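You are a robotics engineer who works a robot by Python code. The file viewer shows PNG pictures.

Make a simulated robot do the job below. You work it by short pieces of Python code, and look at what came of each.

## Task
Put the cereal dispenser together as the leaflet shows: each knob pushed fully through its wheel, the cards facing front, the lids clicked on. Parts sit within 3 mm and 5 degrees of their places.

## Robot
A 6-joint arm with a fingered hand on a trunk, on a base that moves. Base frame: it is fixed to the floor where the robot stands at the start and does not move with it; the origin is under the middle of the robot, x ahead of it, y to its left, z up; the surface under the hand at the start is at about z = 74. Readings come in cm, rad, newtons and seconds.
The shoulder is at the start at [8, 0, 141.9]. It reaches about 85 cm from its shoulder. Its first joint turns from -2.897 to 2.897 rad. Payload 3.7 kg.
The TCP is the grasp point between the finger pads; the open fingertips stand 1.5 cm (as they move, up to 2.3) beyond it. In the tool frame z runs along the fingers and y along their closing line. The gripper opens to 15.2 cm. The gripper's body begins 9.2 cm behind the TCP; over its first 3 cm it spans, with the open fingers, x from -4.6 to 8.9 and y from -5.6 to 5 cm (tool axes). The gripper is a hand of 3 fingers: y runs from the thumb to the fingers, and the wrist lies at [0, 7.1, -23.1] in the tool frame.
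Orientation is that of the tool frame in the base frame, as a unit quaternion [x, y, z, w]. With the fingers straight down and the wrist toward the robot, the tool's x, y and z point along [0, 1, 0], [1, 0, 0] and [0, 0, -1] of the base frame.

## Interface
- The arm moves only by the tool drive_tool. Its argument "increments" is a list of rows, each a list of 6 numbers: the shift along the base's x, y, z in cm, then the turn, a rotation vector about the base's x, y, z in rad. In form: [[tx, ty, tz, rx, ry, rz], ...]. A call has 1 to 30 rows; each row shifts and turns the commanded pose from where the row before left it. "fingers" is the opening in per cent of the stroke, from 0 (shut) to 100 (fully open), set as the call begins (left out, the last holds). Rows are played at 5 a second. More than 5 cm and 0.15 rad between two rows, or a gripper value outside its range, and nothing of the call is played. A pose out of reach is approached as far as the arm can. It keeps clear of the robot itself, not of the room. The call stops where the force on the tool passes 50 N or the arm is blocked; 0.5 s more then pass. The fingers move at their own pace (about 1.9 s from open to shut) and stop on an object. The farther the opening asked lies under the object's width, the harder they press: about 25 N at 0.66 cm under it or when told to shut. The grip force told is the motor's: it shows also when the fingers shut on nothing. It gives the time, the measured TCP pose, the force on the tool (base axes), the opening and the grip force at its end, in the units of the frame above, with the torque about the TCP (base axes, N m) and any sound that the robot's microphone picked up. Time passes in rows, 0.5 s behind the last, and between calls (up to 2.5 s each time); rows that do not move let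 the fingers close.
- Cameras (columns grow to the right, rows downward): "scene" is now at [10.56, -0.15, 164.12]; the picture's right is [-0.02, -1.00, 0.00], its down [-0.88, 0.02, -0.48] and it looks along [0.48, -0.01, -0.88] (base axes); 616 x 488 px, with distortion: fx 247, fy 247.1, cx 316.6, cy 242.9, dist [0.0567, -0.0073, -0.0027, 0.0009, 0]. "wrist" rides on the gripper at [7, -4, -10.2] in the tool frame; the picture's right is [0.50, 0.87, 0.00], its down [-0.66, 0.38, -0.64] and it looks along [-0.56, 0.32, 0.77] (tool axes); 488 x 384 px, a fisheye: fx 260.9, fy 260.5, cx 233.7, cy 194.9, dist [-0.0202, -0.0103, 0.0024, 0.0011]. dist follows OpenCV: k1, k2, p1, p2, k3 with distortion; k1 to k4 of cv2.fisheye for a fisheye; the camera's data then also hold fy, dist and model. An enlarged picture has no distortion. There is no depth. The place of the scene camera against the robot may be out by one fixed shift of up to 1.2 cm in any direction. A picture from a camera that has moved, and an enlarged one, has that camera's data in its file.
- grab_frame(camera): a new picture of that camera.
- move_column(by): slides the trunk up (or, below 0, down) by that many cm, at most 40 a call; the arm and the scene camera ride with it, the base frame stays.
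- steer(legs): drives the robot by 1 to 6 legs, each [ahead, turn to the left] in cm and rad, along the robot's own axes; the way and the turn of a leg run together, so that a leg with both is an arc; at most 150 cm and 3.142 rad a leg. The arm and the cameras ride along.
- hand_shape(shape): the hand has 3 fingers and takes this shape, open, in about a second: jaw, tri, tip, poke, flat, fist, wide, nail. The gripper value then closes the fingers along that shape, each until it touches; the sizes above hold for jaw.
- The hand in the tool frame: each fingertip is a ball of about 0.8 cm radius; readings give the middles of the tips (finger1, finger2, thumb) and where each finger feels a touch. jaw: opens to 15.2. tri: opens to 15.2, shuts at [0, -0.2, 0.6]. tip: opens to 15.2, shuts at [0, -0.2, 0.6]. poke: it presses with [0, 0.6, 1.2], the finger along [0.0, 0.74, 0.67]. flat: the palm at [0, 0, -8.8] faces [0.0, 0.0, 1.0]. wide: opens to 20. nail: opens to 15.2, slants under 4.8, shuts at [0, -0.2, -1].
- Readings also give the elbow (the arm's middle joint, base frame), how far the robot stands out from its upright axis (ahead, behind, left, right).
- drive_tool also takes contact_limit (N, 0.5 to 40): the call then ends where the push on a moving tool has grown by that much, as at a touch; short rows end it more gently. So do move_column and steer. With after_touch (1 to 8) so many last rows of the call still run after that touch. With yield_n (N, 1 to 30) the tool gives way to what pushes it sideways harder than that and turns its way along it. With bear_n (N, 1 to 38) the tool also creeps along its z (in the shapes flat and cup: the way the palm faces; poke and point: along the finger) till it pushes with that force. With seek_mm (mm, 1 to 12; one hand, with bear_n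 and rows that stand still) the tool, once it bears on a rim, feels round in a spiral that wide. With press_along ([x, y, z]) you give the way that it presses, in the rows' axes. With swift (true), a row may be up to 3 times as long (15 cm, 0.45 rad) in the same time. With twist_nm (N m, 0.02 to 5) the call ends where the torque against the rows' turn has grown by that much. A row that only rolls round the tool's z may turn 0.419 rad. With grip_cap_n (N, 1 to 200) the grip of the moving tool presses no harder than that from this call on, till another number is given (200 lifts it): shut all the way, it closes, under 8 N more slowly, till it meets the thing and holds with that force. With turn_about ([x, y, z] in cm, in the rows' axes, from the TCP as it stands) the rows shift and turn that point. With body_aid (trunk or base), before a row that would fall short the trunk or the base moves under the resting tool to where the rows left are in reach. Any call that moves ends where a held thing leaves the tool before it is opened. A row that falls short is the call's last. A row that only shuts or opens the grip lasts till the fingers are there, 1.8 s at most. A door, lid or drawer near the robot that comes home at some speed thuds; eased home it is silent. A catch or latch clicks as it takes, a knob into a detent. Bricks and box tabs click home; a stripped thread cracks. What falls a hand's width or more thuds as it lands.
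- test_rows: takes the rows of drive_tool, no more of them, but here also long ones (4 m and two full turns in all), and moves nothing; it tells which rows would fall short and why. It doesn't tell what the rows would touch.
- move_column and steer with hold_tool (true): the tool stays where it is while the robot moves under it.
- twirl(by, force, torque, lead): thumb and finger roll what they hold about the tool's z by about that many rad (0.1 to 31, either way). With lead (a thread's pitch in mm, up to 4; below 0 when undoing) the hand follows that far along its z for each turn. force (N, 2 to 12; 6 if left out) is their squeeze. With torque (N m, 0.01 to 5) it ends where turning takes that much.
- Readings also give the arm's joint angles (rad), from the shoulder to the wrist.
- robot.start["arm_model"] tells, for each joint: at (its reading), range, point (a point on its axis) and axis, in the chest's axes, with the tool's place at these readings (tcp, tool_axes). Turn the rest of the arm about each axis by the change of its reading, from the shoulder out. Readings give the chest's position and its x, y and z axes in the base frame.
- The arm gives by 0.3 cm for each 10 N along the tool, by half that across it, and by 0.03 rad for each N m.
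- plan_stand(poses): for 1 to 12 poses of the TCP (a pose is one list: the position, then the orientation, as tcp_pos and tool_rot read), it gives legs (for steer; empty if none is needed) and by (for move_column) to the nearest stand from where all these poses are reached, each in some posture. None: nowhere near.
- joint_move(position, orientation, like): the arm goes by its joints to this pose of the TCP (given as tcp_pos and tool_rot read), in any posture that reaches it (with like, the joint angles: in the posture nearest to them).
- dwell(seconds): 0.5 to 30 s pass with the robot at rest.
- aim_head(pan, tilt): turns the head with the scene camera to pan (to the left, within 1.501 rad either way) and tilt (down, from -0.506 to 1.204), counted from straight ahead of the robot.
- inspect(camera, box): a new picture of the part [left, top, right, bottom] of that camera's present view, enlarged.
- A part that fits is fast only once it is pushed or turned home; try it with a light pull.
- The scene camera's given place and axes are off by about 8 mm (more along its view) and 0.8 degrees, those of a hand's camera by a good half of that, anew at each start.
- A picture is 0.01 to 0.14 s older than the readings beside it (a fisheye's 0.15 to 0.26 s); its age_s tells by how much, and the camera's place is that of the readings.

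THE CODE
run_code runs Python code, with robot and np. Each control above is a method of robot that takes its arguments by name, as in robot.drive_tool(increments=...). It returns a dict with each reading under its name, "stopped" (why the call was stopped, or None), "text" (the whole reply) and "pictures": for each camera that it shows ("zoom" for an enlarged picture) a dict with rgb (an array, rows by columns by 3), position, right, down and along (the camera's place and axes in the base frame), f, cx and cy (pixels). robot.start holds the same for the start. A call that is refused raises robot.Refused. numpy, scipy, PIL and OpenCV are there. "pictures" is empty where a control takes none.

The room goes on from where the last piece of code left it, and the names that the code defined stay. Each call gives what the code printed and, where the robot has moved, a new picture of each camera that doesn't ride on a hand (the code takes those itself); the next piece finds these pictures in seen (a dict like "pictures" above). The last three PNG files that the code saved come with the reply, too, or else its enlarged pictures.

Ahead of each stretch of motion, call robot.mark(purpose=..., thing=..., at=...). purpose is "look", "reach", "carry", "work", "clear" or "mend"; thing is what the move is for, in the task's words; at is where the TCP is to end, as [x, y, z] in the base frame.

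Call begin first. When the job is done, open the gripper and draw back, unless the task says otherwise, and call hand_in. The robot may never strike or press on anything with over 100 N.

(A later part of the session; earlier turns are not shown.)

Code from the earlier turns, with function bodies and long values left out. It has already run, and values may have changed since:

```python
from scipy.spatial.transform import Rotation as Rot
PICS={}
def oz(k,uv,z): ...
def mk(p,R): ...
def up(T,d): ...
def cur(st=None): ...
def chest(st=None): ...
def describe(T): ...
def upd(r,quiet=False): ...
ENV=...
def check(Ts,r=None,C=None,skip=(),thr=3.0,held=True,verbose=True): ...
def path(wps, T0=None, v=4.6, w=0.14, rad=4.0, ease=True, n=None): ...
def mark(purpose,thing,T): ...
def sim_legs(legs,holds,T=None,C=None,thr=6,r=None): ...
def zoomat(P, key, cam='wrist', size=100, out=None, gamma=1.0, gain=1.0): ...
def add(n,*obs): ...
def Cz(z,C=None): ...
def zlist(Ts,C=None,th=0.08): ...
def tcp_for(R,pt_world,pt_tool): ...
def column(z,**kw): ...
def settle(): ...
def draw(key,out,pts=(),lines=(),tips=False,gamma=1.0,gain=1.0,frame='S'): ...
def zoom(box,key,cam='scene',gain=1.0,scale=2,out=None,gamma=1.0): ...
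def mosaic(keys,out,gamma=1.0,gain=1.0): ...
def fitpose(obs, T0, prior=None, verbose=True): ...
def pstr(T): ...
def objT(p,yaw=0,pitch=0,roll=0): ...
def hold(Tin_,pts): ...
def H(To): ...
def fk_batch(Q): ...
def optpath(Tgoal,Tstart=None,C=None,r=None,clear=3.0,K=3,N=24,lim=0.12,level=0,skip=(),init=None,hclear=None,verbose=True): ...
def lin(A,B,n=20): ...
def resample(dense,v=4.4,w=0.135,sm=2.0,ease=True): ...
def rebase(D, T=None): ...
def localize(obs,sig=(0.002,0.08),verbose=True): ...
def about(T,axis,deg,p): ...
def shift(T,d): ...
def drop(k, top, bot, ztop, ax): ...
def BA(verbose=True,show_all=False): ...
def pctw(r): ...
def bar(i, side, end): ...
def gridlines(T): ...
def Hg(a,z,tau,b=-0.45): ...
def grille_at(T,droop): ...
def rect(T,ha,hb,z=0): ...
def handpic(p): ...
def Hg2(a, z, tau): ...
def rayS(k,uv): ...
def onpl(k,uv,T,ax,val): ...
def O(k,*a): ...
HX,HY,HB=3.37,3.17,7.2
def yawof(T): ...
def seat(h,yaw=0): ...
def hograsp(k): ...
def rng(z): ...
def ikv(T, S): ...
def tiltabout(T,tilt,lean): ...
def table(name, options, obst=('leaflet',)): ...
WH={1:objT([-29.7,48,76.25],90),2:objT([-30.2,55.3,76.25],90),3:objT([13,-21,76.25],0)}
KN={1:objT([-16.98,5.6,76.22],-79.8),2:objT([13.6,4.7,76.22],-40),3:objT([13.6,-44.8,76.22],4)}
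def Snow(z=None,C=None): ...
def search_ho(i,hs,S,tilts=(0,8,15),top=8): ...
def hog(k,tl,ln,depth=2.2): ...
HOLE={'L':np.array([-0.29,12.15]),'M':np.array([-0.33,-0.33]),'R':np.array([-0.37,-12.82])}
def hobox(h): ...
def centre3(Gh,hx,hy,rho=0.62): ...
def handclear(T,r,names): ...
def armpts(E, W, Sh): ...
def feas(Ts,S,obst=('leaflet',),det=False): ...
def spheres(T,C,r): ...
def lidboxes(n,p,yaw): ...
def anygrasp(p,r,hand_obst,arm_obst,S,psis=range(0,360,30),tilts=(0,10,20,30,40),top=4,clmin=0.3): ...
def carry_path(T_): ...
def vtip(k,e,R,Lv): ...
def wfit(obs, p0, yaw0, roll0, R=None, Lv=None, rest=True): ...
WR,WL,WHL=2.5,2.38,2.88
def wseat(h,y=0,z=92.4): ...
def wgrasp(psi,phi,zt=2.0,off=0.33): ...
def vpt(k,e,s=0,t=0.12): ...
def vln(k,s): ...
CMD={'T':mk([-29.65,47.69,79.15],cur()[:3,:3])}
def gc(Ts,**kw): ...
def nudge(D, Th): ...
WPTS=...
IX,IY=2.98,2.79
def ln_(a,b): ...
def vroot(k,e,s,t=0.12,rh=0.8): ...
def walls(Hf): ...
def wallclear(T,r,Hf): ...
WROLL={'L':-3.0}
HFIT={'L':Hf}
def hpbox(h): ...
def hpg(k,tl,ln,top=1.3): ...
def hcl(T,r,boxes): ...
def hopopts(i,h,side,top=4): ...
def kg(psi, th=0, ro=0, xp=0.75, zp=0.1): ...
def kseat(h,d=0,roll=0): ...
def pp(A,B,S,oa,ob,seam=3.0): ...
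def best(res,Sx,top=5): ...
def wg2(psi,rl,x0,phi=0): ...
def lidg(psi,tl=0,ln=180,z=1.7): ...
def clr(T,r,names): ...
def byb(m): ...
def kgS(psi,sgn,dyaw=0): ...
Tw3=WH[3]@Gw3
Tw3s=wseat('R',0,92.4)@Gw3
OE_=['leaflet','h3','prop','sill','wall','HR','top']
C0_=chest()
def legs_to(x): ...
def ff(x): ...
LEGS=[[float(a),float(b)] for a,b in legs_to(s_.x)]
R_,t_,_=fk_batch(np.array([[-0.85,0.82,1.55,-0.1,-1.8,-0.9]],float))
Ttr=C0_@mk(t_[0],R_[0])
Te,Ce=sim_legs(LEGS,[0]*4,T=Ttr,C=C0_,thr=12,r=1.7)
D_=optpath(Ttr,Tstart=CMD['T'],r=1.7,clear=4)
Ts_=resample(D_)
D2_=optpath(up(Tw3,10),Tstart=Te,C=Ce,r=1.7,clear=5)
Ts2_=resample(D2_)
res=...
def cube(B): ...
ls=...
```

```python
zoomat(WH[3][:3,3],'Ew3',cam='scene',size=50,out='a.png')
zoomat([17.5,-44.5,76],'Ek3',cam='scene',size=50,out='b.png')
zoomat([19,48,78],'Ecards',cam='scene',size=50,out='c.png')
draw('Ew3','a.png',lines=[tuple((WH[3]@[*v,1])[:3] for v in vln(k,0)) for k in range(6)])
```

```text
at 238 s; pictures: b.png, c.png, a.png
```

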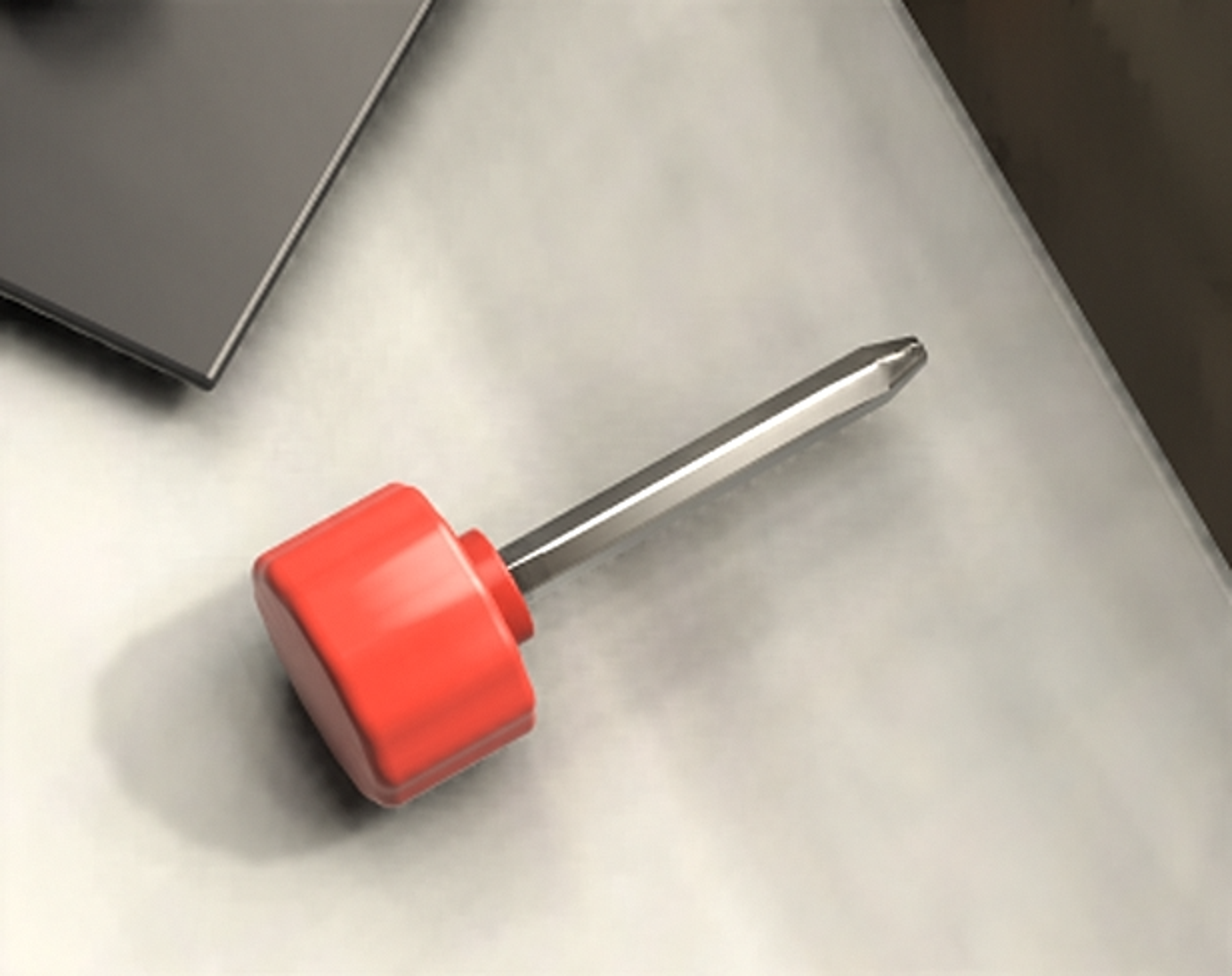

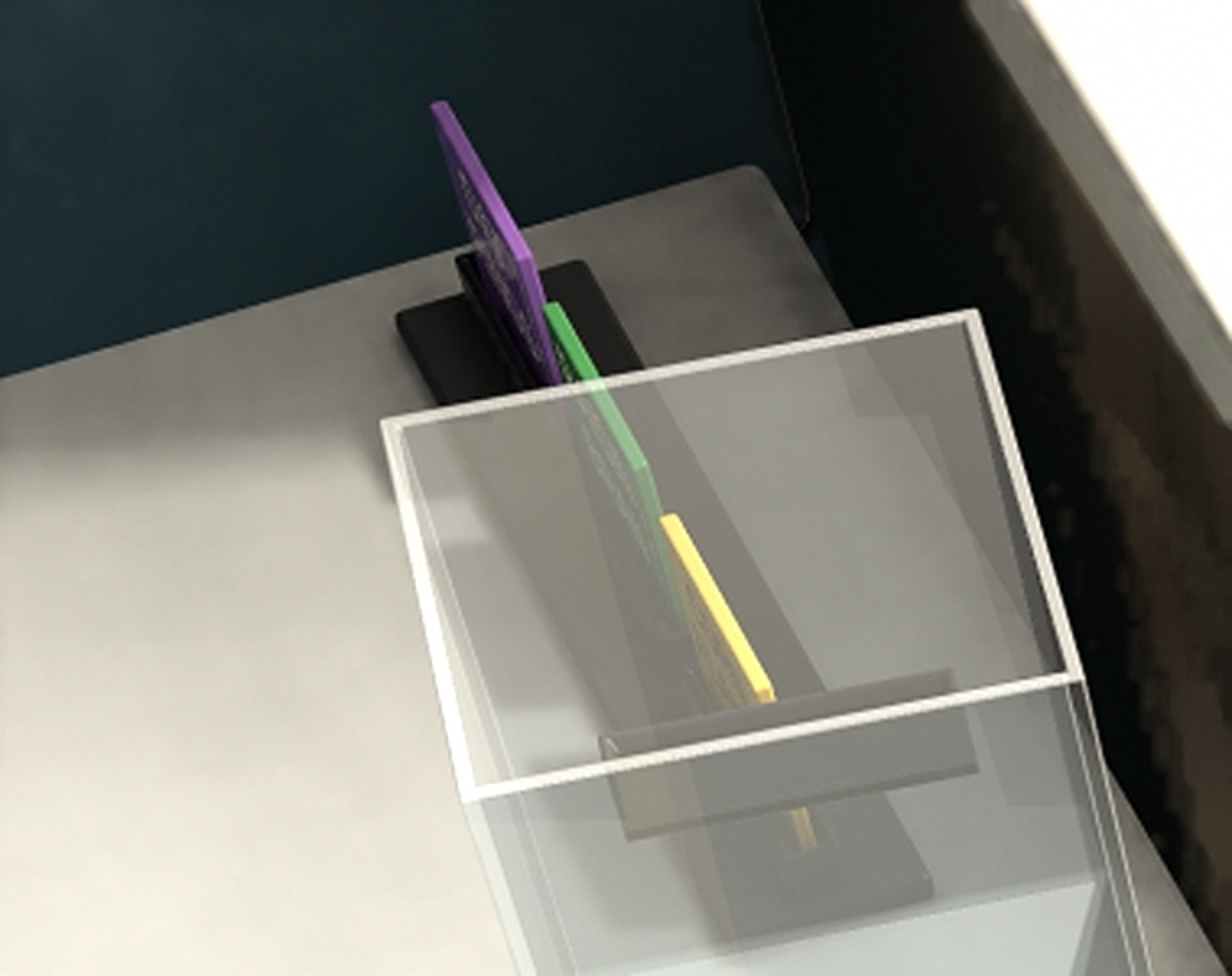

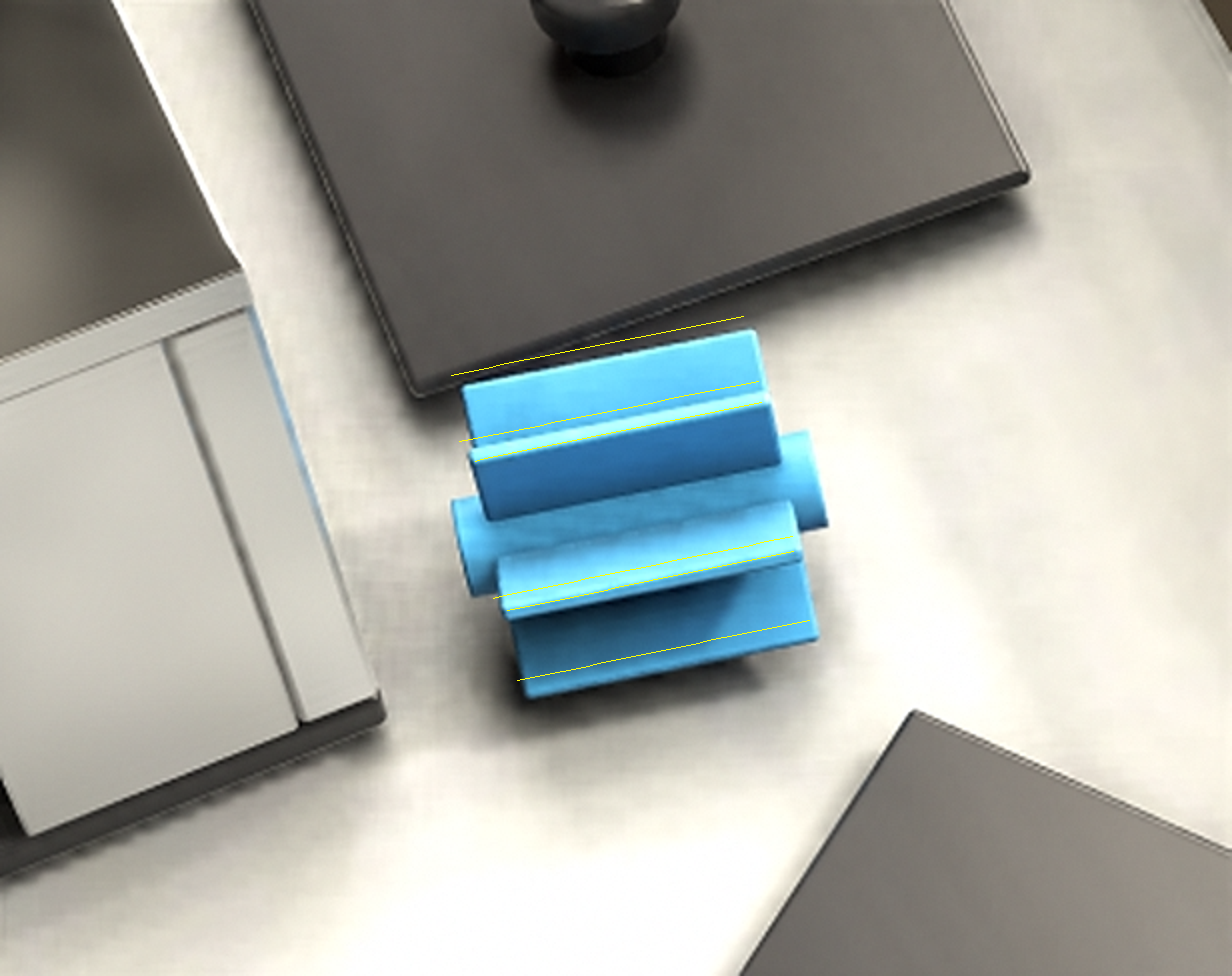

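```python
D2_=optpath(up(Tw3,10.5),Tstart=CMD['T'],r=1.7,clear=5); Ts2_=resample(D2_); m_,j_,o_=check(Ts2_,r=1.7,thr=6)
for d_ in (0,1,2,3,4,5,6,8): print(d_,clr(up(Tw3,d_),1.7,['top','back','HR','l2k','l3k','h3']))
assert m_>0.08 and min(v[0] for v in o_.values())>3
mark('reach','third wheel',Tw3)
gc(Ts2_,hold=2)
zoomat(WH[3][:3,3]+[-2,0,3],'w3a',size=200,out='a.png')
draw('w3a','a.png',lines=[tuple((WH[3]@[*v,1])[:3] for v in vln(k,0)) for k in (0,1,5)]+rect(objT([1.3,-0.42,87.11]),6.25,20.02),tips=True)
```

```text
n=29 min margin 0.13 at 7 q=[-0.618  0.716  0.     1.561  0.192 -1.878 -0.049] maxjump 0.11 end q=[-0.081  0.724  0.     1.017  0.719 -1.365  1.915] clear: {'leaflet': (5.01, 'fing2', 6), 'prop': (5.95, 'fing2', 9), 'HR': (4.92, 'fing2', 26), 'top': (3.91, 'fing2', 28), 'back': (4.44, 'fing2', 28)}
0 {'top': (1.21, 'fing2', 6), 'back': (0.45, 'fing2', 5)}
1 {'top': (0.94, 'fing2', 6), 'back': (0.45, 'fing2', 5)}
2 {'top': (0.65, 'fing2', 5), 'back': (0.45, 'fing2', 5)}
3 {'top': (0.45, 'fing2', 5), 'back': (0.47, 'fing2', 5)}
4 {'top': (0.5, 'fing2', 5), 'back': (0.86, 'fing2', 5)}
5 {'top': (0.98, 'fing2', 5), 'back': (1.45, 'fing2', 4)}
6 {}
8 {}
t=243.7 p=[ 12.76 -20.01  89.7 ] psi=-42.5 tilt=7.3 lean=-80 F=[-0.  -0.2 -0.6] M=[ 0.01 -0.01  0.04] w=1.8 g=0.1 stop=None
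   q [-0.084, 0.71, 0.0, 1.037, 0.714, -1.367, 1.923] base [ -2.4 -83.2 134.2] 65.2 tips [[1.46, 0.93, 0.64], [-1.49, 0.9, 0.58], [-0.05, -1.71, 0.59]] ["joints allow a turn about the tool's z of: [0.873, -0.698]", 'stops so far: 2']
t=244.0 p=[ 12.75 -19.99  89.75] psi=-42.5 tilt=7.5 lean=-81 F=[ 0.5 -0.3  0.4] M=[-0.01 -0.01  0.03] w=1.8 g=0.0 stop=None
   q [-0.084, 0.71, 0.0, 1.038, 0.714, -1.367, 1.923] base [ -2.4 -83.2 134.2] 65.2 tips [[1.46, 0.93, 0.64], [-1.49, 0.9, 0.58], [-0.05, -1.71, 0.59]] ['mean force: [0.54, -0.16, -0.05]', "joints allow a turn about the tool's z of: [0.873, -0.698]", 'stops so far: 2']
   meas-cmd [-0.25 -0.23 -0.13] [-0.08 -0.25 -0.1 ]
at 244 s; pictures: scene, a.png
```

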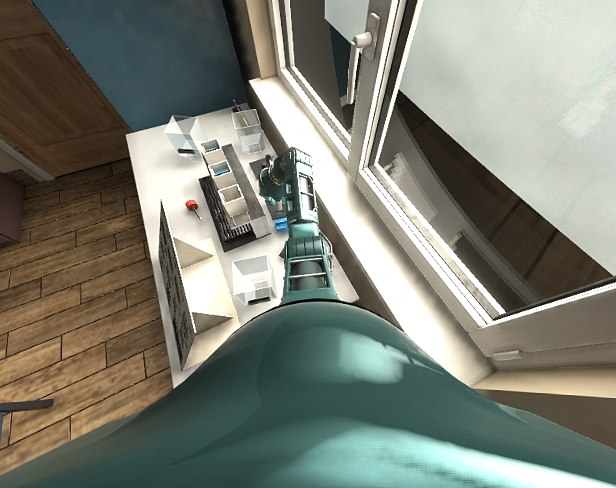

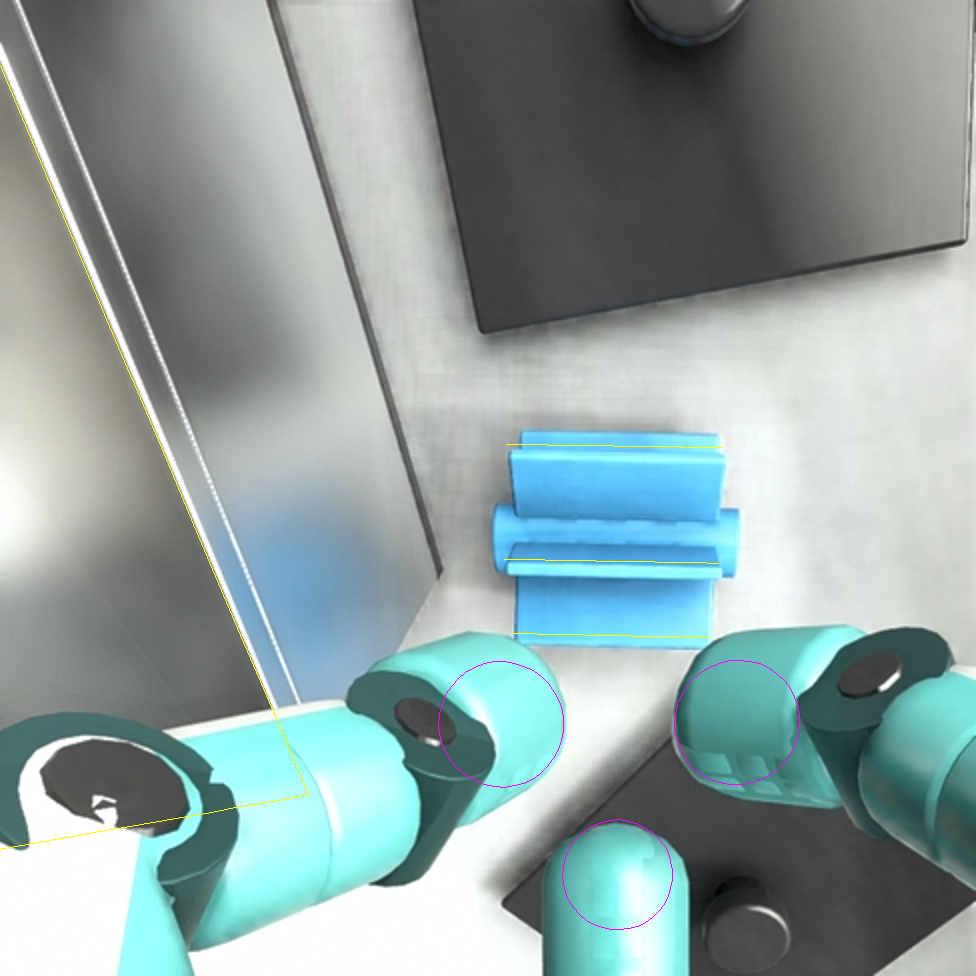

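```python
obs=[('w3a',np.array(uv,float),k,e) for uv,k,e in [((508,568),0,-1),((721,571),0,1),((510,455),1,-1),((725,457),1,1),((515,642),5,-1),((709,645),5,1),((522,434),2,-1),((718,437),2,1)]]
Wf=wfit(obs,WH[3][:3,3],-12.6,0,R=WR,Lv=WL)
Th=handpic(PICS['w3a']); print(describe(Th))
for uv in [(2,62),(140,385),(272,706)]: print(oz('w3a',uv,87.11))
for x0_ in (0.4,0.55):
  for rl_ in (7,10):
    G_=wg2(330,rl_,x0_,-3); T_=Wf@G_
    print(x0_,rl_,[min([v[0] for v in clr(up(T_,d_),1.7,['top','back']).values()]+[9]) for d_ in (0,2,3,4)], wallclear(up(wseat('R',0,90.2)@G_,1.0),1.0,seat('R')))
```

```text
p=[ 12.54 -20.12  76.6 ] yaw=-12.63 pitch=0.00 roll=-0.29 R 2.5 Lv 2.38 res [0.7 1.  1.3 0.4 1.7 1.5 0.7 0.8] sd [ 0.02  0.03  0.05  0.39  0.88 10.   10.  ]
p=[ 12.88 -20.01  89.89] psi=-42.4 tilt=7.5 lean=-81
[  7.596 -10.878  87.11 ]
[  7.619 -14.24   87.11 ]
[  7.572 -18.84   87.11 ]
0.4 7 [0.48, 0.48, 0.48, 0.52] [-0.45, 0.46, 0.46, -0.56]
0.4 10 [0.42, 0.42, 0.42, 0.5] [-0.4, 0.49, 0.55, -0.71]
0.55 7 [0.62, 0.62, 0.62, 0.66] [-0.55, 0.57, 0.46, -0.56]
0.55 10 [0.57, 0.57, 0.57, 0.64] [-0.48, 0.62, 0.55, -0.71]
at 244 s; pictures: none, as the robot has not moved
```

```python
Hs=seat('R')
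for nm,G_ in (('prev',wgrasp(150,0,2.15)),('x.4 r7',wg2(330,7,0.4,-3)),('x.4 r5',wg2(330,5,0.4,-3)),('x.3 r5 p-5',wg2(330,5,0.3,-5)),('x.2 r5 p-6',wg2(330,5,0.2,-6)),('x.3 r3 p-5',wg2(330,3,0.3,-5)),('x.3 r0 p-5',wg2(330,0,0.3,-5)),('x.5 r3 p0',wg2(330,3,0.5,0)),('x.1 r3 p-8',wg2(330,3,0.1,-8))):
    T_=Wf@G_; Tb=wseat('R',0,91.6)@G_
    cs=min(min([v[0] for v in clr(up(T_,d_),1.7,['top','back']).values()]+[9]) for d_ in (0,1,2,3,4))
    S_=Snow(np.arange(116,128,2.)); m1_,_=feas([T_],S_,OE_); m2_,_=feas([Tb,up(Tb,6)],S_,OE_)
    print(nm,'stand',cs,'walls r.9',wallclear(Tb,0.9,Hs),'r1.25',wallclear(Tb,1.25,Hs),m1_.round(2),m2_.round(2))
```

```text
prev stand 0.33 walls r.9 [0.17, 0.17, 0.03, 0.47] r1.25 [-0.0, -0.0, -0.13, 0.36] [-0.15 -0.2  -0.25 -0.31 -0.37 -0.44] [-0.63 -0.62 -0.6  -0.61 -0.63 -0.65]
x.4 r7 stand 0.48 walls r.9 [-0.1, 0.71, 0.64, -0.24] r1.25 [-0.24, 0.55, 0.53, -0.46] [0.38 0.42 0.47 0.52 0.45 0.36] [0.3  0.32 0.33 0.31 0.29 0.26]
x.4 r5 stand 0.51 walls r.9 [-0.14, 0.69, 0.58, -0.17] r1.25 [-0.28, 0.52, 0.46, -0.37] [0.39 0.44 0.49 0.46 0.38 0.3 ] [0.22 0.24 0.25 0.23 0.21 0.18]
x.3 r5 p-5 stand 0.57 walls r.9 [-0.16, 0.68, 0.54, -0.17] r1.25 [-0.26, 0.54, 0.41, -0.37] [0.41 0.46 0.51 0.44 0.36 0.28] [0.21 0.23 0.24 0.22 0.2  0.17]
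x.2 r5 p-6 stand 0.55 walls r.9 [-0.14, 0.64, 0.52, -0.17] r1.25 [-0.27, 0.52, 0.39, -0.37] [0.42 0.47 0.5  0.43 0.35 0.27] [0.21 0.23 0.23 0.21 0.19 0.16]
x.3 r3 p-5 stand 0.6 walls r.9 [-0.2, 0.66, 0.48, -0.09] r1.25 [-0.32, 0.5, 0.35, -0.28] [0.43 0.48 0.44 0.37 0.3  0.21] [0.13 0.15 0.16 0.14 0.12 0.09]
x.3 r0 p-5 stand 0.66 walls r.9 [-0.26, 0.61, 0.4, 0.03] r1.25 [-0.4, 0.44, 0.26, -0.13] [0.43 0.39 0.33 0.27 0.19 0.11] [ 0.01  0.03  0.04  0.03  0.01 -0.02]
x.5 r3 p0 stand 0.43 walls r.9 [-0.11, 0.62, 0.57, -0.09] r1.25 [-0.27, 0.43, 0.47, -0.27] [0.37 0.42 0.48 0.42 0.34 0.26] [0.15 0.17 0.18 0.17 0.15 0.13]
x.1 r3 p-8 stand 0.64 walls r.9 [-0.16, 0.62, 0.43, -0.1] r1.25 [-0.36, 0.49, 0.29, -0.28] [0.44 0.47 0.41 0.34 0.26 0.18] [0.12 0.14 0.14 0.12 0.1  0.07]
at 244 s; pictures: none, as the robot has not moved
```

```python
zoomat([*HOLE['R'],92],'EHR',cam='scene',size=44,out='a.png',gamma=1.5)
print(WPTS.shape, HFIT, WROLL)
```

```text
(34, 3) {'L': array([[ 1.   ,  0.017, -0.005, -0.393],
       [-0.017,  1.   , -0.004, 11.97 ],
       [ 0.005,  0.004,  1.   , 94.504],
       [ 0.   ,  0.   ,  0.   ,  1.   ]]), 'M': array([[ 1.   ,  0.005, -0.002, -0.223],
       [-0.005,  1.   , -0.006, -0.652],
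       [ 0.002,  0.006,  1.   , 94.401],
       [ 0.   ,  0.   ,  0.   ,  1.   ]])} {'L': -3.0, 'M': 2.6}
at 244 s; pictures: a.png
```

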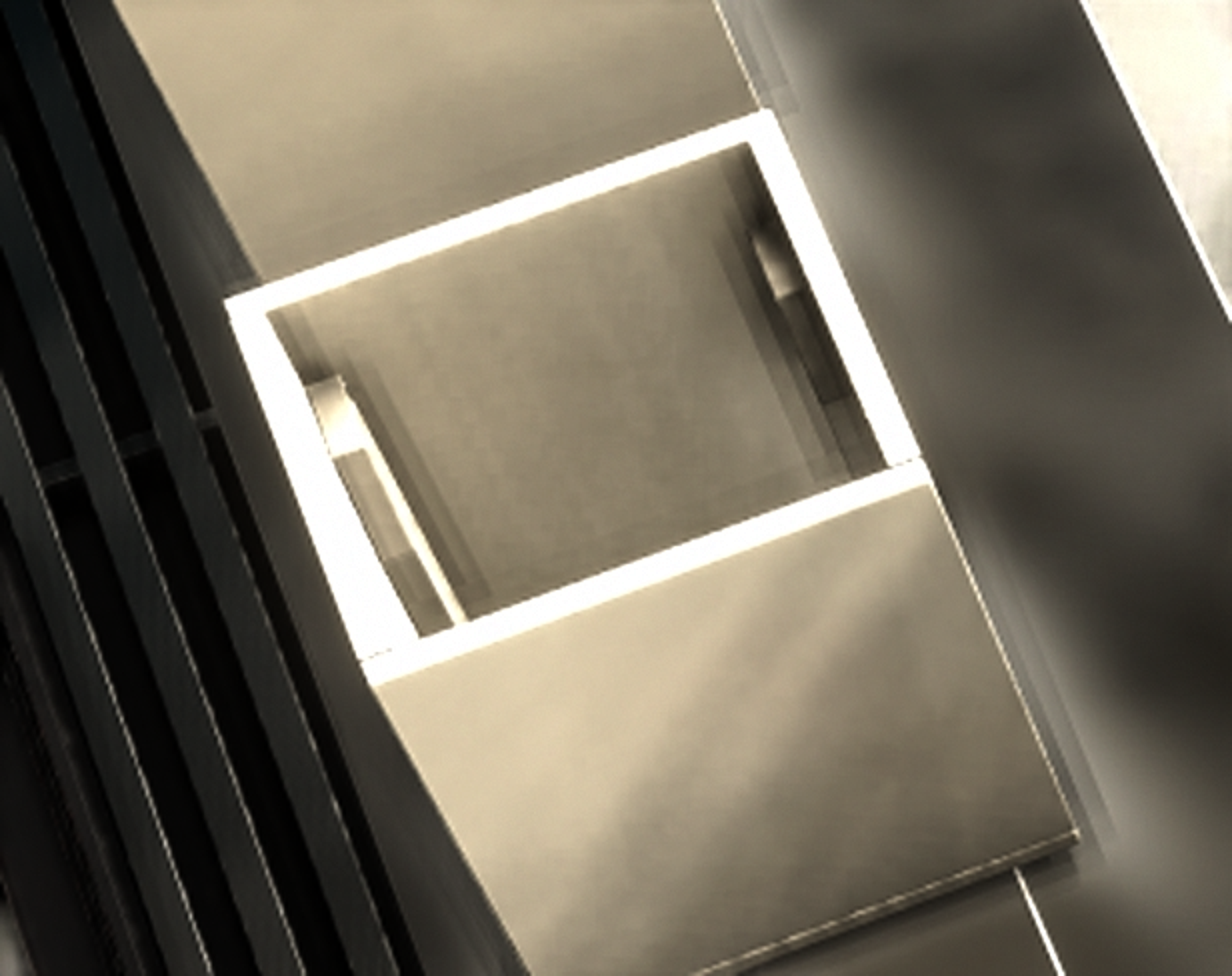

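```python
obs=O('EHR',((224,299),[-HX,HY,0]),((770,108),[HX,HY,0]),((930,478),[HX,-HY,0]),((371,684),[-HX,-HY,0]),((267,314),[-IX,IY,0]),((749,141),[IX,IY,0]),((1076,832),[HX,-HY,-7.2]))
HRs=fitpose(obs,seat('R'),prior=[.01,.01,.1,1,1,.3])
for uv in [(342,378),(368,450),(412,552),(452,622),(347,392),(468,620)]: print(uv,onpl('EHR',uv,HRs,0,-2.58))
for uv in [(752,232),(778,300),(822,402)]: print(uv,onpl('EHR',uv,HRs,0,2.58))
```

```text
fit p=[ -0.19 -12.8   93.93] yaw=-0.25 pitch=-0.10 roll=0.62 res [2.3, 3.0, 1.5, 2.3, 3.9, 3.5, 5.4] sd deg [0.22 0.2  0.18] cm [0.01 0.11 0.12]
(342, 378) [-2.58  2.89 -1.59]
(368, 450) [-2.58  1.41 -1.31]
(412, 552) [-2.58  0.2  -1.89]
(452, 622) [-2.58  0.53 -3.66]
(347, 392) [-2.58  2.59 -1.53]
(468, 620) [-2.58  2.67 -6.15]
(752, 232) [  2.58  19.53 -19.13]
(778, 300) [ 2.58  1.34 -1.19]
(822, 402) [ 2.58  0.04 -1.7 ]
at 244 s; pictures: none, as the robot has not moved
```

```python
Gw3=wg2(330,4.5,0.32,-3); WH[3]=Wf; Tw3=Wf@Gw3
print([min([v[0] for v in clr(up(Tw3,d_),1.6,['top','back']).values()]+[9]) for d_ in (0,1,2,3,4)])
Tn=nudge(up(Tw3,10.5),Th); print(describe(Tn))
mark('reach','third wheel',Tw3)
gc([Tn])
z0_=chest()[2,3]; res=column(z0_-8.8,contact_limit=4); CMD['T']=up(CMD['T'],-8.8) if not res['stopped'] else cur()
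settle()
zoomat(WH[3][:3,3]+[-0.5,0,2],'w3b',size=170,out='a.png')
draw('w3b','a.png',lines=[tuple((WH[3]@[*v,1])[:3] for v in vln(k,0)) for k in (0,1,5)],tips=True)
print(describe(cur()),describe(handpic(PICS['w3b'])),describe(Tw3))
```

```text
[0.48, 0.48, 0.48, 0.48, 0.49]
p=[ 13.07 -19.66  89.87] psi=-42.5 tilt=5.4 lean=-65
t=244.6 p=[ 12.93 -19.61  89.84] psi=-42.5 tilt=5.7 lean=-65 F=[ 1.1  0.  -0.6] M=[-0.02 -0.01  0.01] w=1.8 g=0.1 stop=None
   q [-0.082, 0.757, 0.0, 0.949, 0.719, -1.372, 1.923] base [ -2.3 -83.1 134.4] 65.2 tips [[1.46, 0.93, 0.64], [-1.49, 0.9, 0.58], [-0.05, -1.71, 0.59]] ["joints allow a turn about the tool's z of: [0.873, -0.524]", 'stops so far: 2']
   meas-cmd [-0.14  0.05 -0.03] [ 0.26  0.18 -0.01]
t=250.6 p=[ 12.91 -19.8   80.93] psi=-42.5 tilt=5.7 lean=-65 F=[ 0.2 -0.4 -0.1] M=[-0.01 -0.01  0.01] w=1.8 g=0.0 stop=None
   q [-0.082, 0.759, 0.0, 0.941, 0.721, -1.365, 1.918] base [ -2.3 -83.1 125.7] 65.2 tips [[1.46, 0.93, 0.64], [-1.49, 0.9, 0.58], [-0.05, -1.71, 0.59]] ['stops so far: 2']
p=[ 12.91 -19.78  80.94] psi=-42.5 tilt=5.8 lean=-66 p=[ 12.95 -19.85  81.15] psi=-42.6 tilt=5.8 lean=-65 p=[ 12.95 -19.91  79.37] psi=-42.5 tilt=5.2 lean=-67
at 251 s; pictures: scene, a.png
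```

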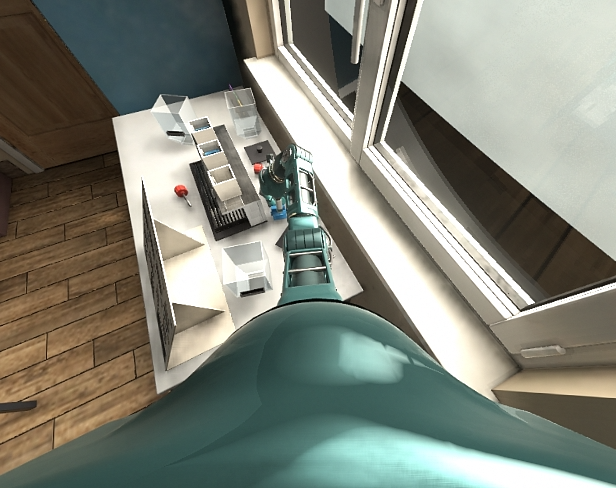

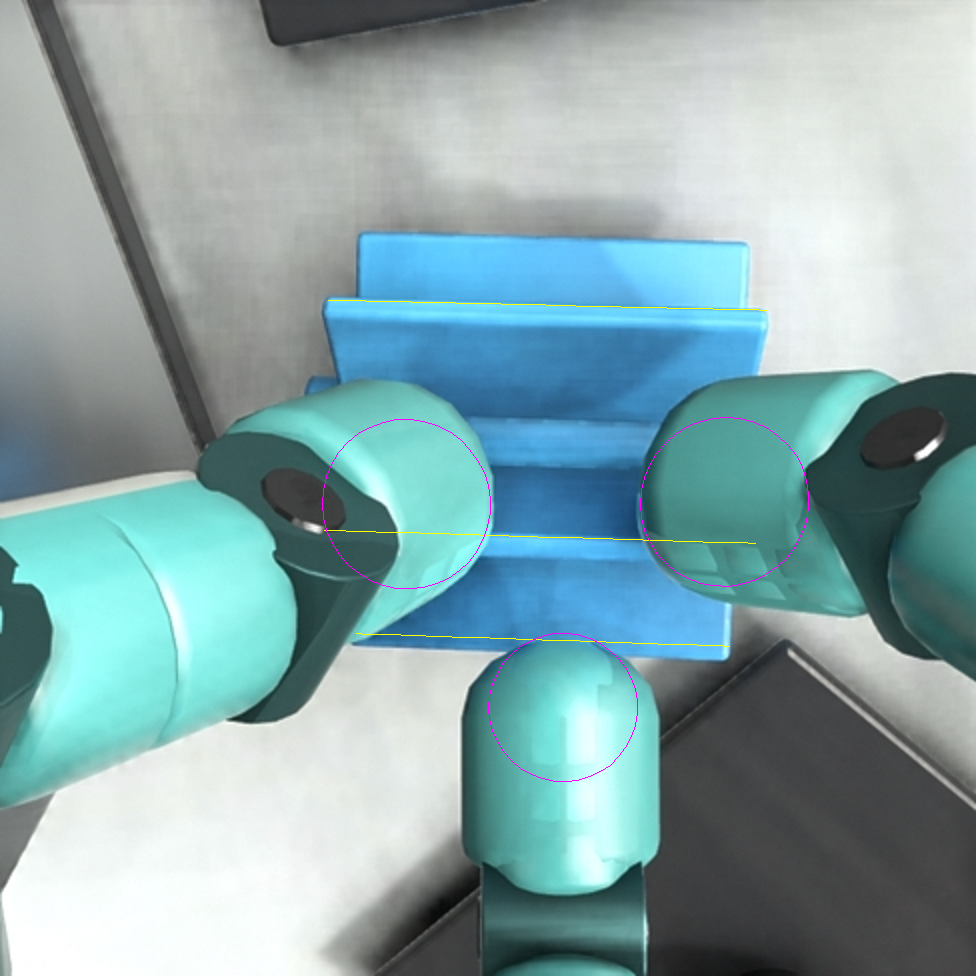

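```python
obs=O('w3b',((326,309),vpt(1,-1)),((766,320),vpt(1,1)),((360,240),vpt(2,-1)),((748,248),vpt(2,1)),((727,652),vpt(5,1)),((560,547),vln(0,0)),((400,638),vln(5,0)))
Wf=fitpose(obs,WH[3],prior=[.05,.01,.1,1,1,.15])
Th=handpic(PICS['w3b']); Tw3=Wf@Gw3; print(describe(Tw3)); Tn=nudge(Tw3,Th); print(describe(Tn),describe(CMD['T']))
assert np.linalg.norm(Tn[:2,3]-CMD['T'][:2,3])<0.35
res=gc([up(Tn,0.9),Tn],contact_limit=4)
if not res['stopped']:
    mark('work','third wheel',Tw3)
    res=gc([Tn]*4,fingers=0,grip_cap_n=12)
    zoomat(WH[3][:3,3]+[-0.5,0,2],'w3c',size=170,out='a.png')
    draw('w3c','a.png',lines=[tuple((Wf@[*v,1])[:3] for v in vln(k,0)) for k in (0,1,5)],tips=True)
```

```text
fit p=[ 12.51 -20.18  76.64] yaw=-12.77 pitch=0.12 roll=0.46 res [0.9, 1.0, 2.8, 1.9, 0.1, 0.1, 2.7] sd deg [0.41 0.38 0.25] cm [0.01 0.02 0.05]
p=[ 12.92 -20.01  79.41] psi=-42.6 tilt=5.9 lean=-71
p=[ 13.03 -19.82  79.33] psi=-42.6 tilt=5.5 lean=-71 p=[ 13.07 -19.66  81.07] psi=-42.5 tilt=5.4 lean=-65
t=252.3 p=[ 12.94 -19.95  79.2 ] psi=-42.4 tilt=5.6 lean=-72 F=[0.4 0.  0. ] M=[-0.02 -0.01  0.01] w=1.8 g=0.1 stop=None
   q [-0.084, 0.744, 0.0, 0.908, 0.717, -1.321, 1.881] base [ -2.3 -83.1 125.7] 65.2 tips [[1.46, 0.93, 0.64], [-1.49, 0.9, 0.58], [-0.05, -1.71, 0.59]] ["joints allow a turn about the tool's z of: [0.873, -0.524]", 'stops so far: 2']
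   meas-cmd [-0.09 -0.14 -0.13] [ 0.13 -0.08  0.22]
t=253.9 p=[ 12.97 -19.94  79.23] psi=-42.6 tilt=5.6 lean=-72 F=[-0.2  0.2  0.2] M=[-0.02  0.    0.  ] w=0.24 g=12.3 stop=None
   q [-0.084, 0.744, 0.0, 0.906, 0.717, -1.321, 1.881] base [ -2.3 -83.1 125.7] 65.2 tips [[0.62, 0.44, 0.47], [-0.92, 0.58, 0.55], [0.03, -0.68, 0.52]] ['mean force: [0.02, -0.06, -0.08]', 'touch: [[0.2, 0.39, 0.55], [-0.53, 0.25, 0.57], [-0.2, -0.3, 0.47]]', "joints allow a turn about the tool's z of: [0.873, -0.524]", 'stops so far: 2']
   meas-cmd [-0.07 -0.12 -0.1 ] [ 0.12 -0.07 -0.03]
at 254 s; pictures: scene, a.png
```

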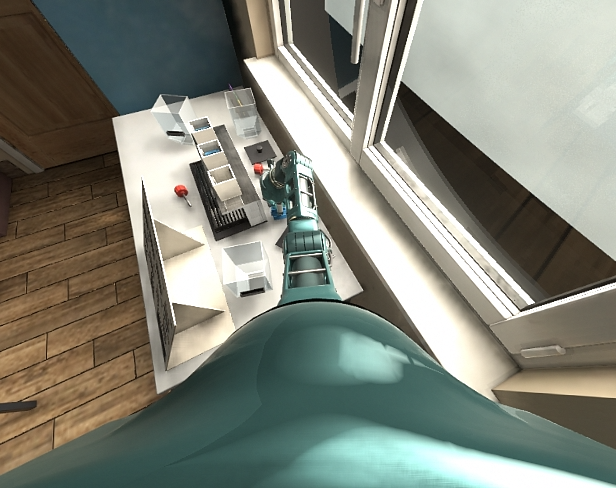

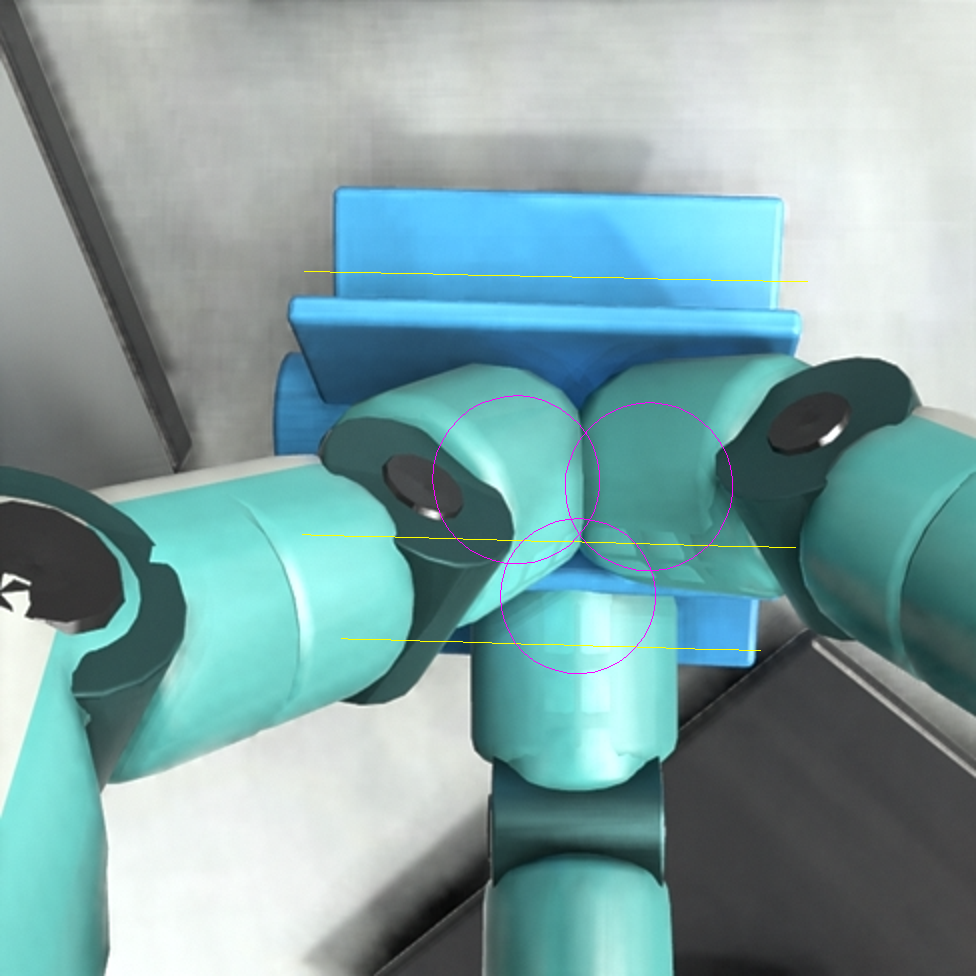

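```python
obs=O('w3c',((292,308),vpt(1,-1)),((800,322),vpt(1,1)),((337,193),vpt(2,-1)),((783,203),vpt(2,1)),((754,660),vpt(5,1)),((580,579),vln(0,0)),((455,648),vln(5,0)))
Wf2=fitpose(obs,Wf,prior=[.2,.05,.1,1,1,.3])
Th=handpic(PICS['w3c']); Tin=np.linalg.inv(Th)@Wf2; hold(Tin,WPTS); print(describe(np.linalg.inv(Tin)))
for rl_ in (0,3,5,7):
    Tp=objT([*HOLE['R'],91.8],-0.2,0,rl_)@np.linalg.inv(Tin)
    m_,c_,q_=feas([Tp,up(Tp,5.6)],Snow(),OE_,det=True)
    print(rl_,describe(Tp),m_.round(2),c_.round(2),q_.round(2),wallclear(Tp,0.9,seat('R')),wallclear(Tp,1.25,seat('R')))
```

```text
fit p=[ 12.45 -20.24  76.76] yaw=-12.53 pitch=-1.18 roll=7.06 res [0.2, 0.7, 1.1, 1.1, 0.5, 0.7, 0.2] sd deg [0.35 0.44 0.26] cm [0.01 0.02 0.04]
p=[0.39 0.47 2.53] psi=-30.4 tilt=4.6 lean=29
0 p=[  0.06 -12.43  94.33] psi=-30.6 tilt=4.6 lean=29 [-0.1] [18.8] [[-0.32  1.42  0.    0.24  0.7  -1.4   1.99]] [-0.3, 0.58, 0.25, 0.2] [-0.44, 0.39, 0.11, 0.03]
3 p=[  0.06 -12.56  94.35] psi=-30.5 tilt=4.1 lean=-11 [0.03] [18.53] [[-0.32  1.27  0.    0.58  0.7  -1.51  2.08]] [-0.24, 0.63, 0.43, 0.01] [-0.35, 0.45, 0.29, -0.16]
5 p=[  0.06 -12.65  94.36] psi=-30.4 tilt=4.9 lean=-35 [0.11] [17.7] [[-0.32  1.2   0.    0.72  0.7  -1.54  2.1 ]] [-0.2, 0.65, 0.54, -0.12] [-0.31, 0.48, 0.42, -0.29]
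7 p=[  0.06 -12.74  94.37] psi=-30.3 tilt=6.3 lean=-50 [0.2] [16.14] [[-0.32  1.15  0.    0.82  0.7  -1.56  2.12]] [-0.17, 0.68, 0.66, -0.25] [-0.28, 0.52, 0.54, -0.41]
at 254 s; pictures: none, as the robot has not moved
```

```python
ENV.pop('w3',None)
Wt=objT([*HOLE['R'],97.5],-0.2,0,5.5); Tho=Wt@np.linalg.inv(Tin); Tho=nudge(Tho,Th)
T1_=up(CMD['T'],17.5); T1_=mk(T1_[:3,3],Rot.from_matrix([CMD['T'][:3,:3],Tho[:3,:3]]).mean().as_matrix())
T2_=mk([6.5,-16.3,Tho[2,3]+1.3],Tho[:3,:3])
Ts_=path([shift(CMD['T'],[0.3,0,5]),T1_,T2_,Tho],T0=CMD['T'],v=3.6,rad=4)
m_,j_,o_=check(Ts_,r=0.9,thr=3)
for T_ in Ts_: print(describe(T_))
```

```text
n=11 min margin 0.15 at 10 q=[-0.316  1.217  0.     0.687  0.702 -1.526  2.086] maxjump 0.13 end q=[-0.316  1.217  0.     0.687  0.702 -1.526  2.086] clear: {'table*': (2.25, 'held', 0), 'top': (1.24, 'fing2', 0), 'back': (0.9, 'fing2', 0), 'back*': (2.27, 'held', 0), 'l3*': (2.98, 'held', 0), 'top*': (2.36, 'held', 2), 'HR*': (0.71, 'held', 10)}
p=[ 13.16 -19.82  81.44] psi=-42.6 tilt=5.5 lean=-71
p=[ 13.29 -19.82  84.94] psi=-42.1 tilt=5.4 lean=-70
p=[ 13.24 -19.82  88.45] psi=-40.6 tilt=5.3 lean=-66
p=[ 13.15 -19.82  91.96] psi=-38.9 tilt=5.2 lean=-61
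p=[ 12.75 -19.64  95.26] psi=-37.1 tilt=5.2 lean=-57
p=[ 11.27 -18.86  97.85] psi=-34.9 tilt=5.1 lean=-51
p=[  8.78 -17.52  99.75] psi=-32.5 tilt=5.1 lean=-44
p=[  6.05 -15.96 100.78] psi=-30.9 tilt=5.1 lean=-39
p=[  3.19 -14.19 100.67] psi=-30.4 tilt=5.1 lean=-38
p=[  1.15 -12.89 100.24] psi=-30.4 tilt=5.1 lean=-38
p=[  0.28 -12.33 100.06] psi=-30.4 tilt=5.1 lean=-38
at 254 s; pictures: none, as the robot has not moved
```

```python
mark('carry','third wheel',Tho)
res=gc(Ts_,hold=3)
zoomat([*HOLE['R'],95.5],'w3d',size=230,out='a.png',gamma=1.3)
```

```text
t=256.8 p=[  0.1  -12.49  99.97] psi=-30.7 tilt=4.9 lean=-37 F=[-0.8  0.2  0.5] M=[-0.01  0.01 -0.01] w=0.13 g=12.0 stop=None
   q [-0.319, 1.203, 0.0, 0.716, 0.696, -1.534, 2.105] base [ -2.3 -83.1 125.7] 65.2 tips [[0.62, 0.44, 0.47], [-0.92, 0.58, 0.55], [-0.03, -0.66, 0.58]] ['mean force: [0.02, 0.33, -0.13]', 'touch: [-, [-0.52, 0.24, 0.57], [-0.05, -0.31, 0.6]]', "joints allow a turn about the tool's z of: [0.873, -0.175]", 'stops so far: 2']
   meas-cmd [-0.18 -0.16 -0.09] [-0.23 -0.1  -0.31]
at 257 s; pictures: scene, a.png
```

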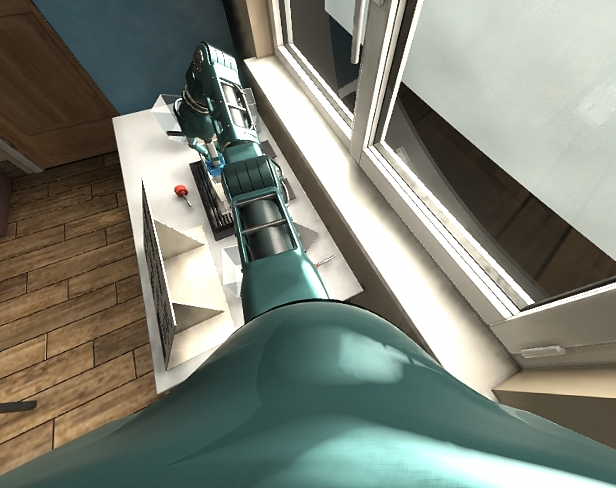

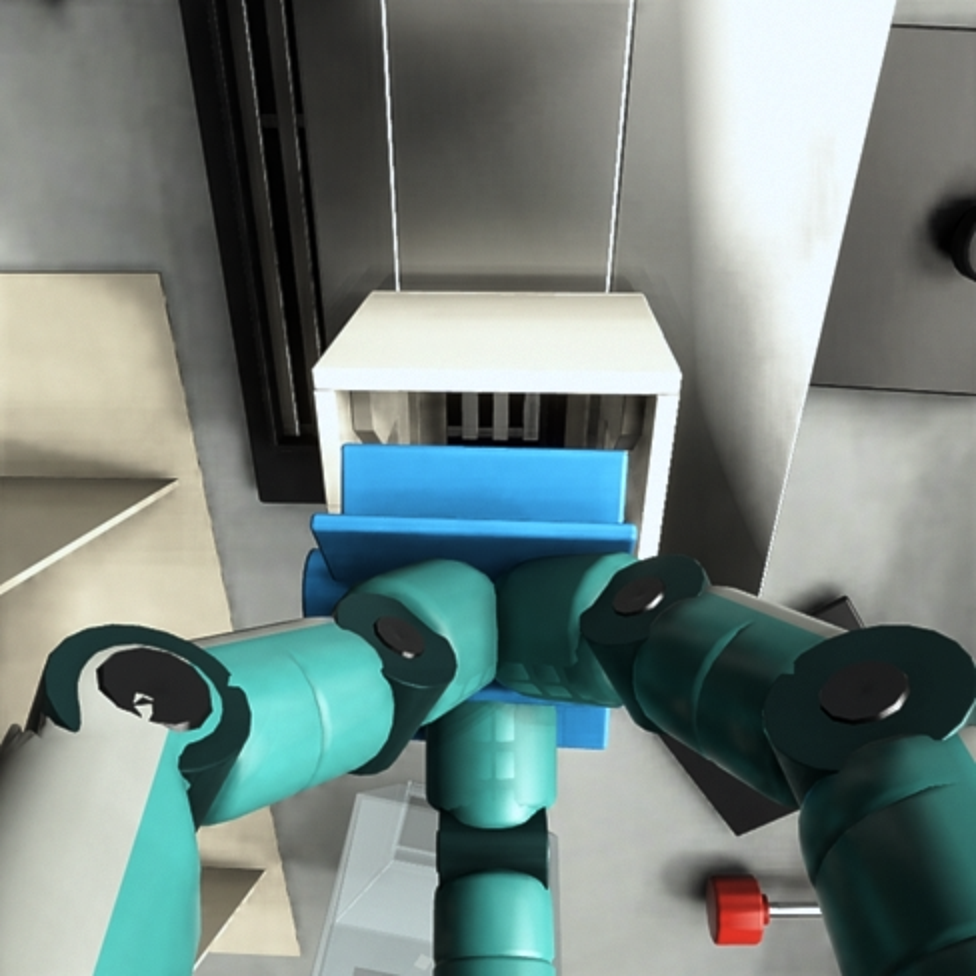

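```python
k_='w3d'
oh=O(k_,((313,369),[-HX,HY,0]),((681,372),[HX,HY,0]),((337,389),[-IX,IY,0]),((657,393),[IX,IY,0]),((372,292),[-HX,HY,-HB]),((643,294),[HX,HY,-HB]),((327,505),ln_([-HX,HY,0],[-HX,-HY,0])),((660,550),ln_([HX,HY,0],[HX,-HY,0])),((640,540),ln_([IX,IY,0],[IX,-IY,0])))
Hf=fitpose(oh,seat('R'),prior=[.008,.008,.05,1,1,.2])
Th=handpic(PICS[k_])
ow=O(k_,((313,522),vpt(1,-1)),((636,531),vpt(1,1)),((344,449),vpt(2,-1)),((627,454),vpt(2,1)),((606,744),vpt(5,1)),((500,695),vln(0,0)))
Wf2=fitpose(ow,Th@Tin,prior=[.05,.02,.03,.3,.3,.1])
print('expected',pstr(Th@Tin)); print('rel',pstr(np.linalg.inv(Hf)@Wf2))
draw(k_,'a.png',lines=rect(Hf,HX,HY)+rect(Hf,IX,IY)+[tuple((Wf2@[*v,1])[:3] for v in vln(k,0)) for k in (0,1,2,5)],gamma=1.3)
```

```text
fit p=[ -0.18 -12.86  94.33] yaw=-0.10 pitch=0.02 roll=-0.27 res [0.5, 1.1, 1.5, 0.8, 0.6, 0.9, 1.2, 2.0, 0.0] sd deg [0.24 0.26 0.26] cm [0.02 0.02 0.07]
fit p=[ -0.32 -12.72  97.44] yaw=-0.37 pitch=-0.59 roll=5.63 res [0.4, 0.3, 1.2, 1.3, 1.2, 0.1] sd deg [0.59 0.61 0.37] cm [0.02 0.03 0.05]
expected p=[ -0.35 -12.72  97.48] yaw=-0.52 pitch=-0.08 roll=5.13
rel p=[-0.14  0.13  3.11] yaw=-0.28 pitch=-0.60 roll=5.90
at 257 s; pictures: a.png
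```

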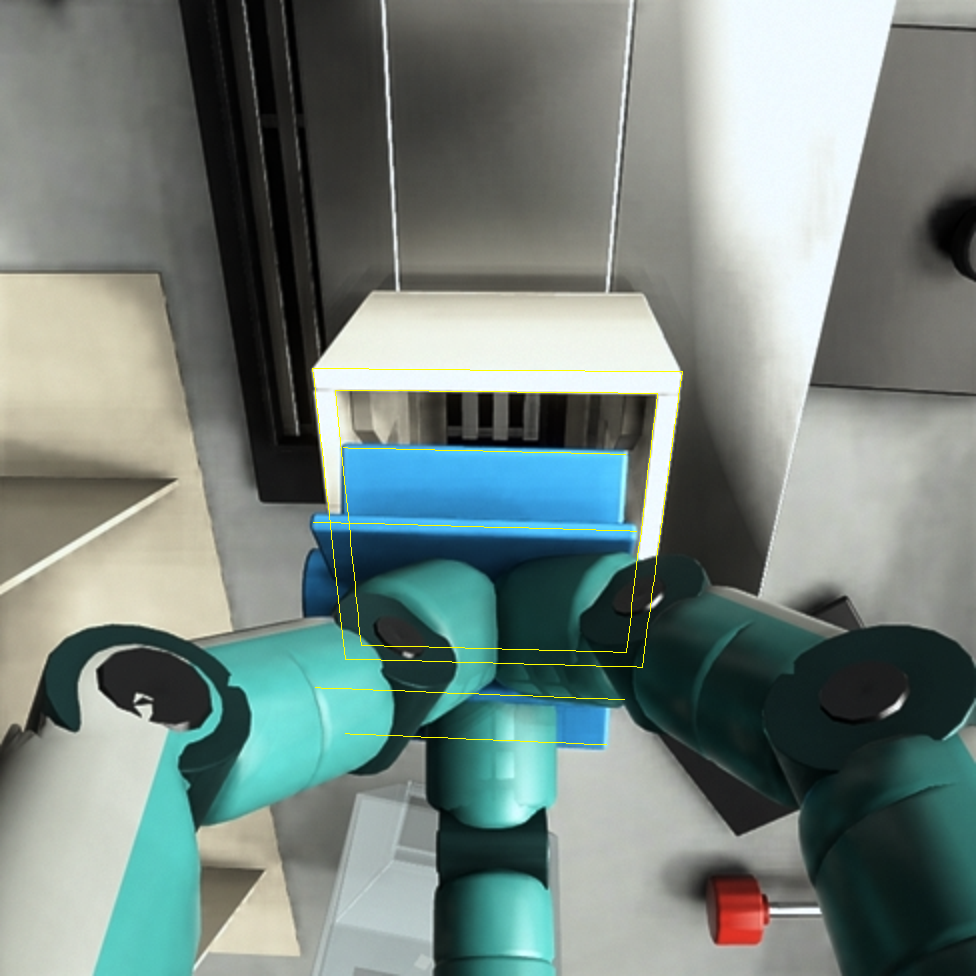

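```python
Tin=np.linalg.inv(Th)@Wf2; hold(Tin,WPTS)
D=Hf@objT([0,0,1.2],0,0,4.5)@np.linalg.inv(Tin); Tn=nudge(D,Th)
mark('carry','third wheel',up(Tn,-3.6))
res=gc([up(Tn,0.9),Tn],hold=2,contact_limit=3)
zoomat([*HOLE['R'],95.0],'w3e',size=190,out='a.png',gamma=1.3)
```

```text
t=258.5 p=[  0.27 -12.45  98.15] psi=-30.2 tilt=5.0 lean=-26 F=[-0.7 -0.2 -0.9] M=[ 0.01 -0.01 -0.01] w=0.13 g=12.3 stop=None
   q [-0.311, 1.216, 0.0, 0.614, 0.712, -1.489, 2.049] base [ -2.3 -83.1 125.7] 65.2 tips [[0.62, 0.44, 0.47], [-0.92, 0.58, 0.55], [-0.03, -0.66, 0.58]] ['mean force: [0.08, -0.34, -0.11]', 'touch: [-, [-0.6, 0.29, 0.59], [-0.08, -0.35, 0.6]]', "joints allow a turn about the tool's z of: [0.873, 0.0]", 'stops so far: 2']
   meas-cmd [-0.17 -0.05  0.02] [ 0.44 -0.15 -0.03]
at 258 s; pictures: scene, a.png
```

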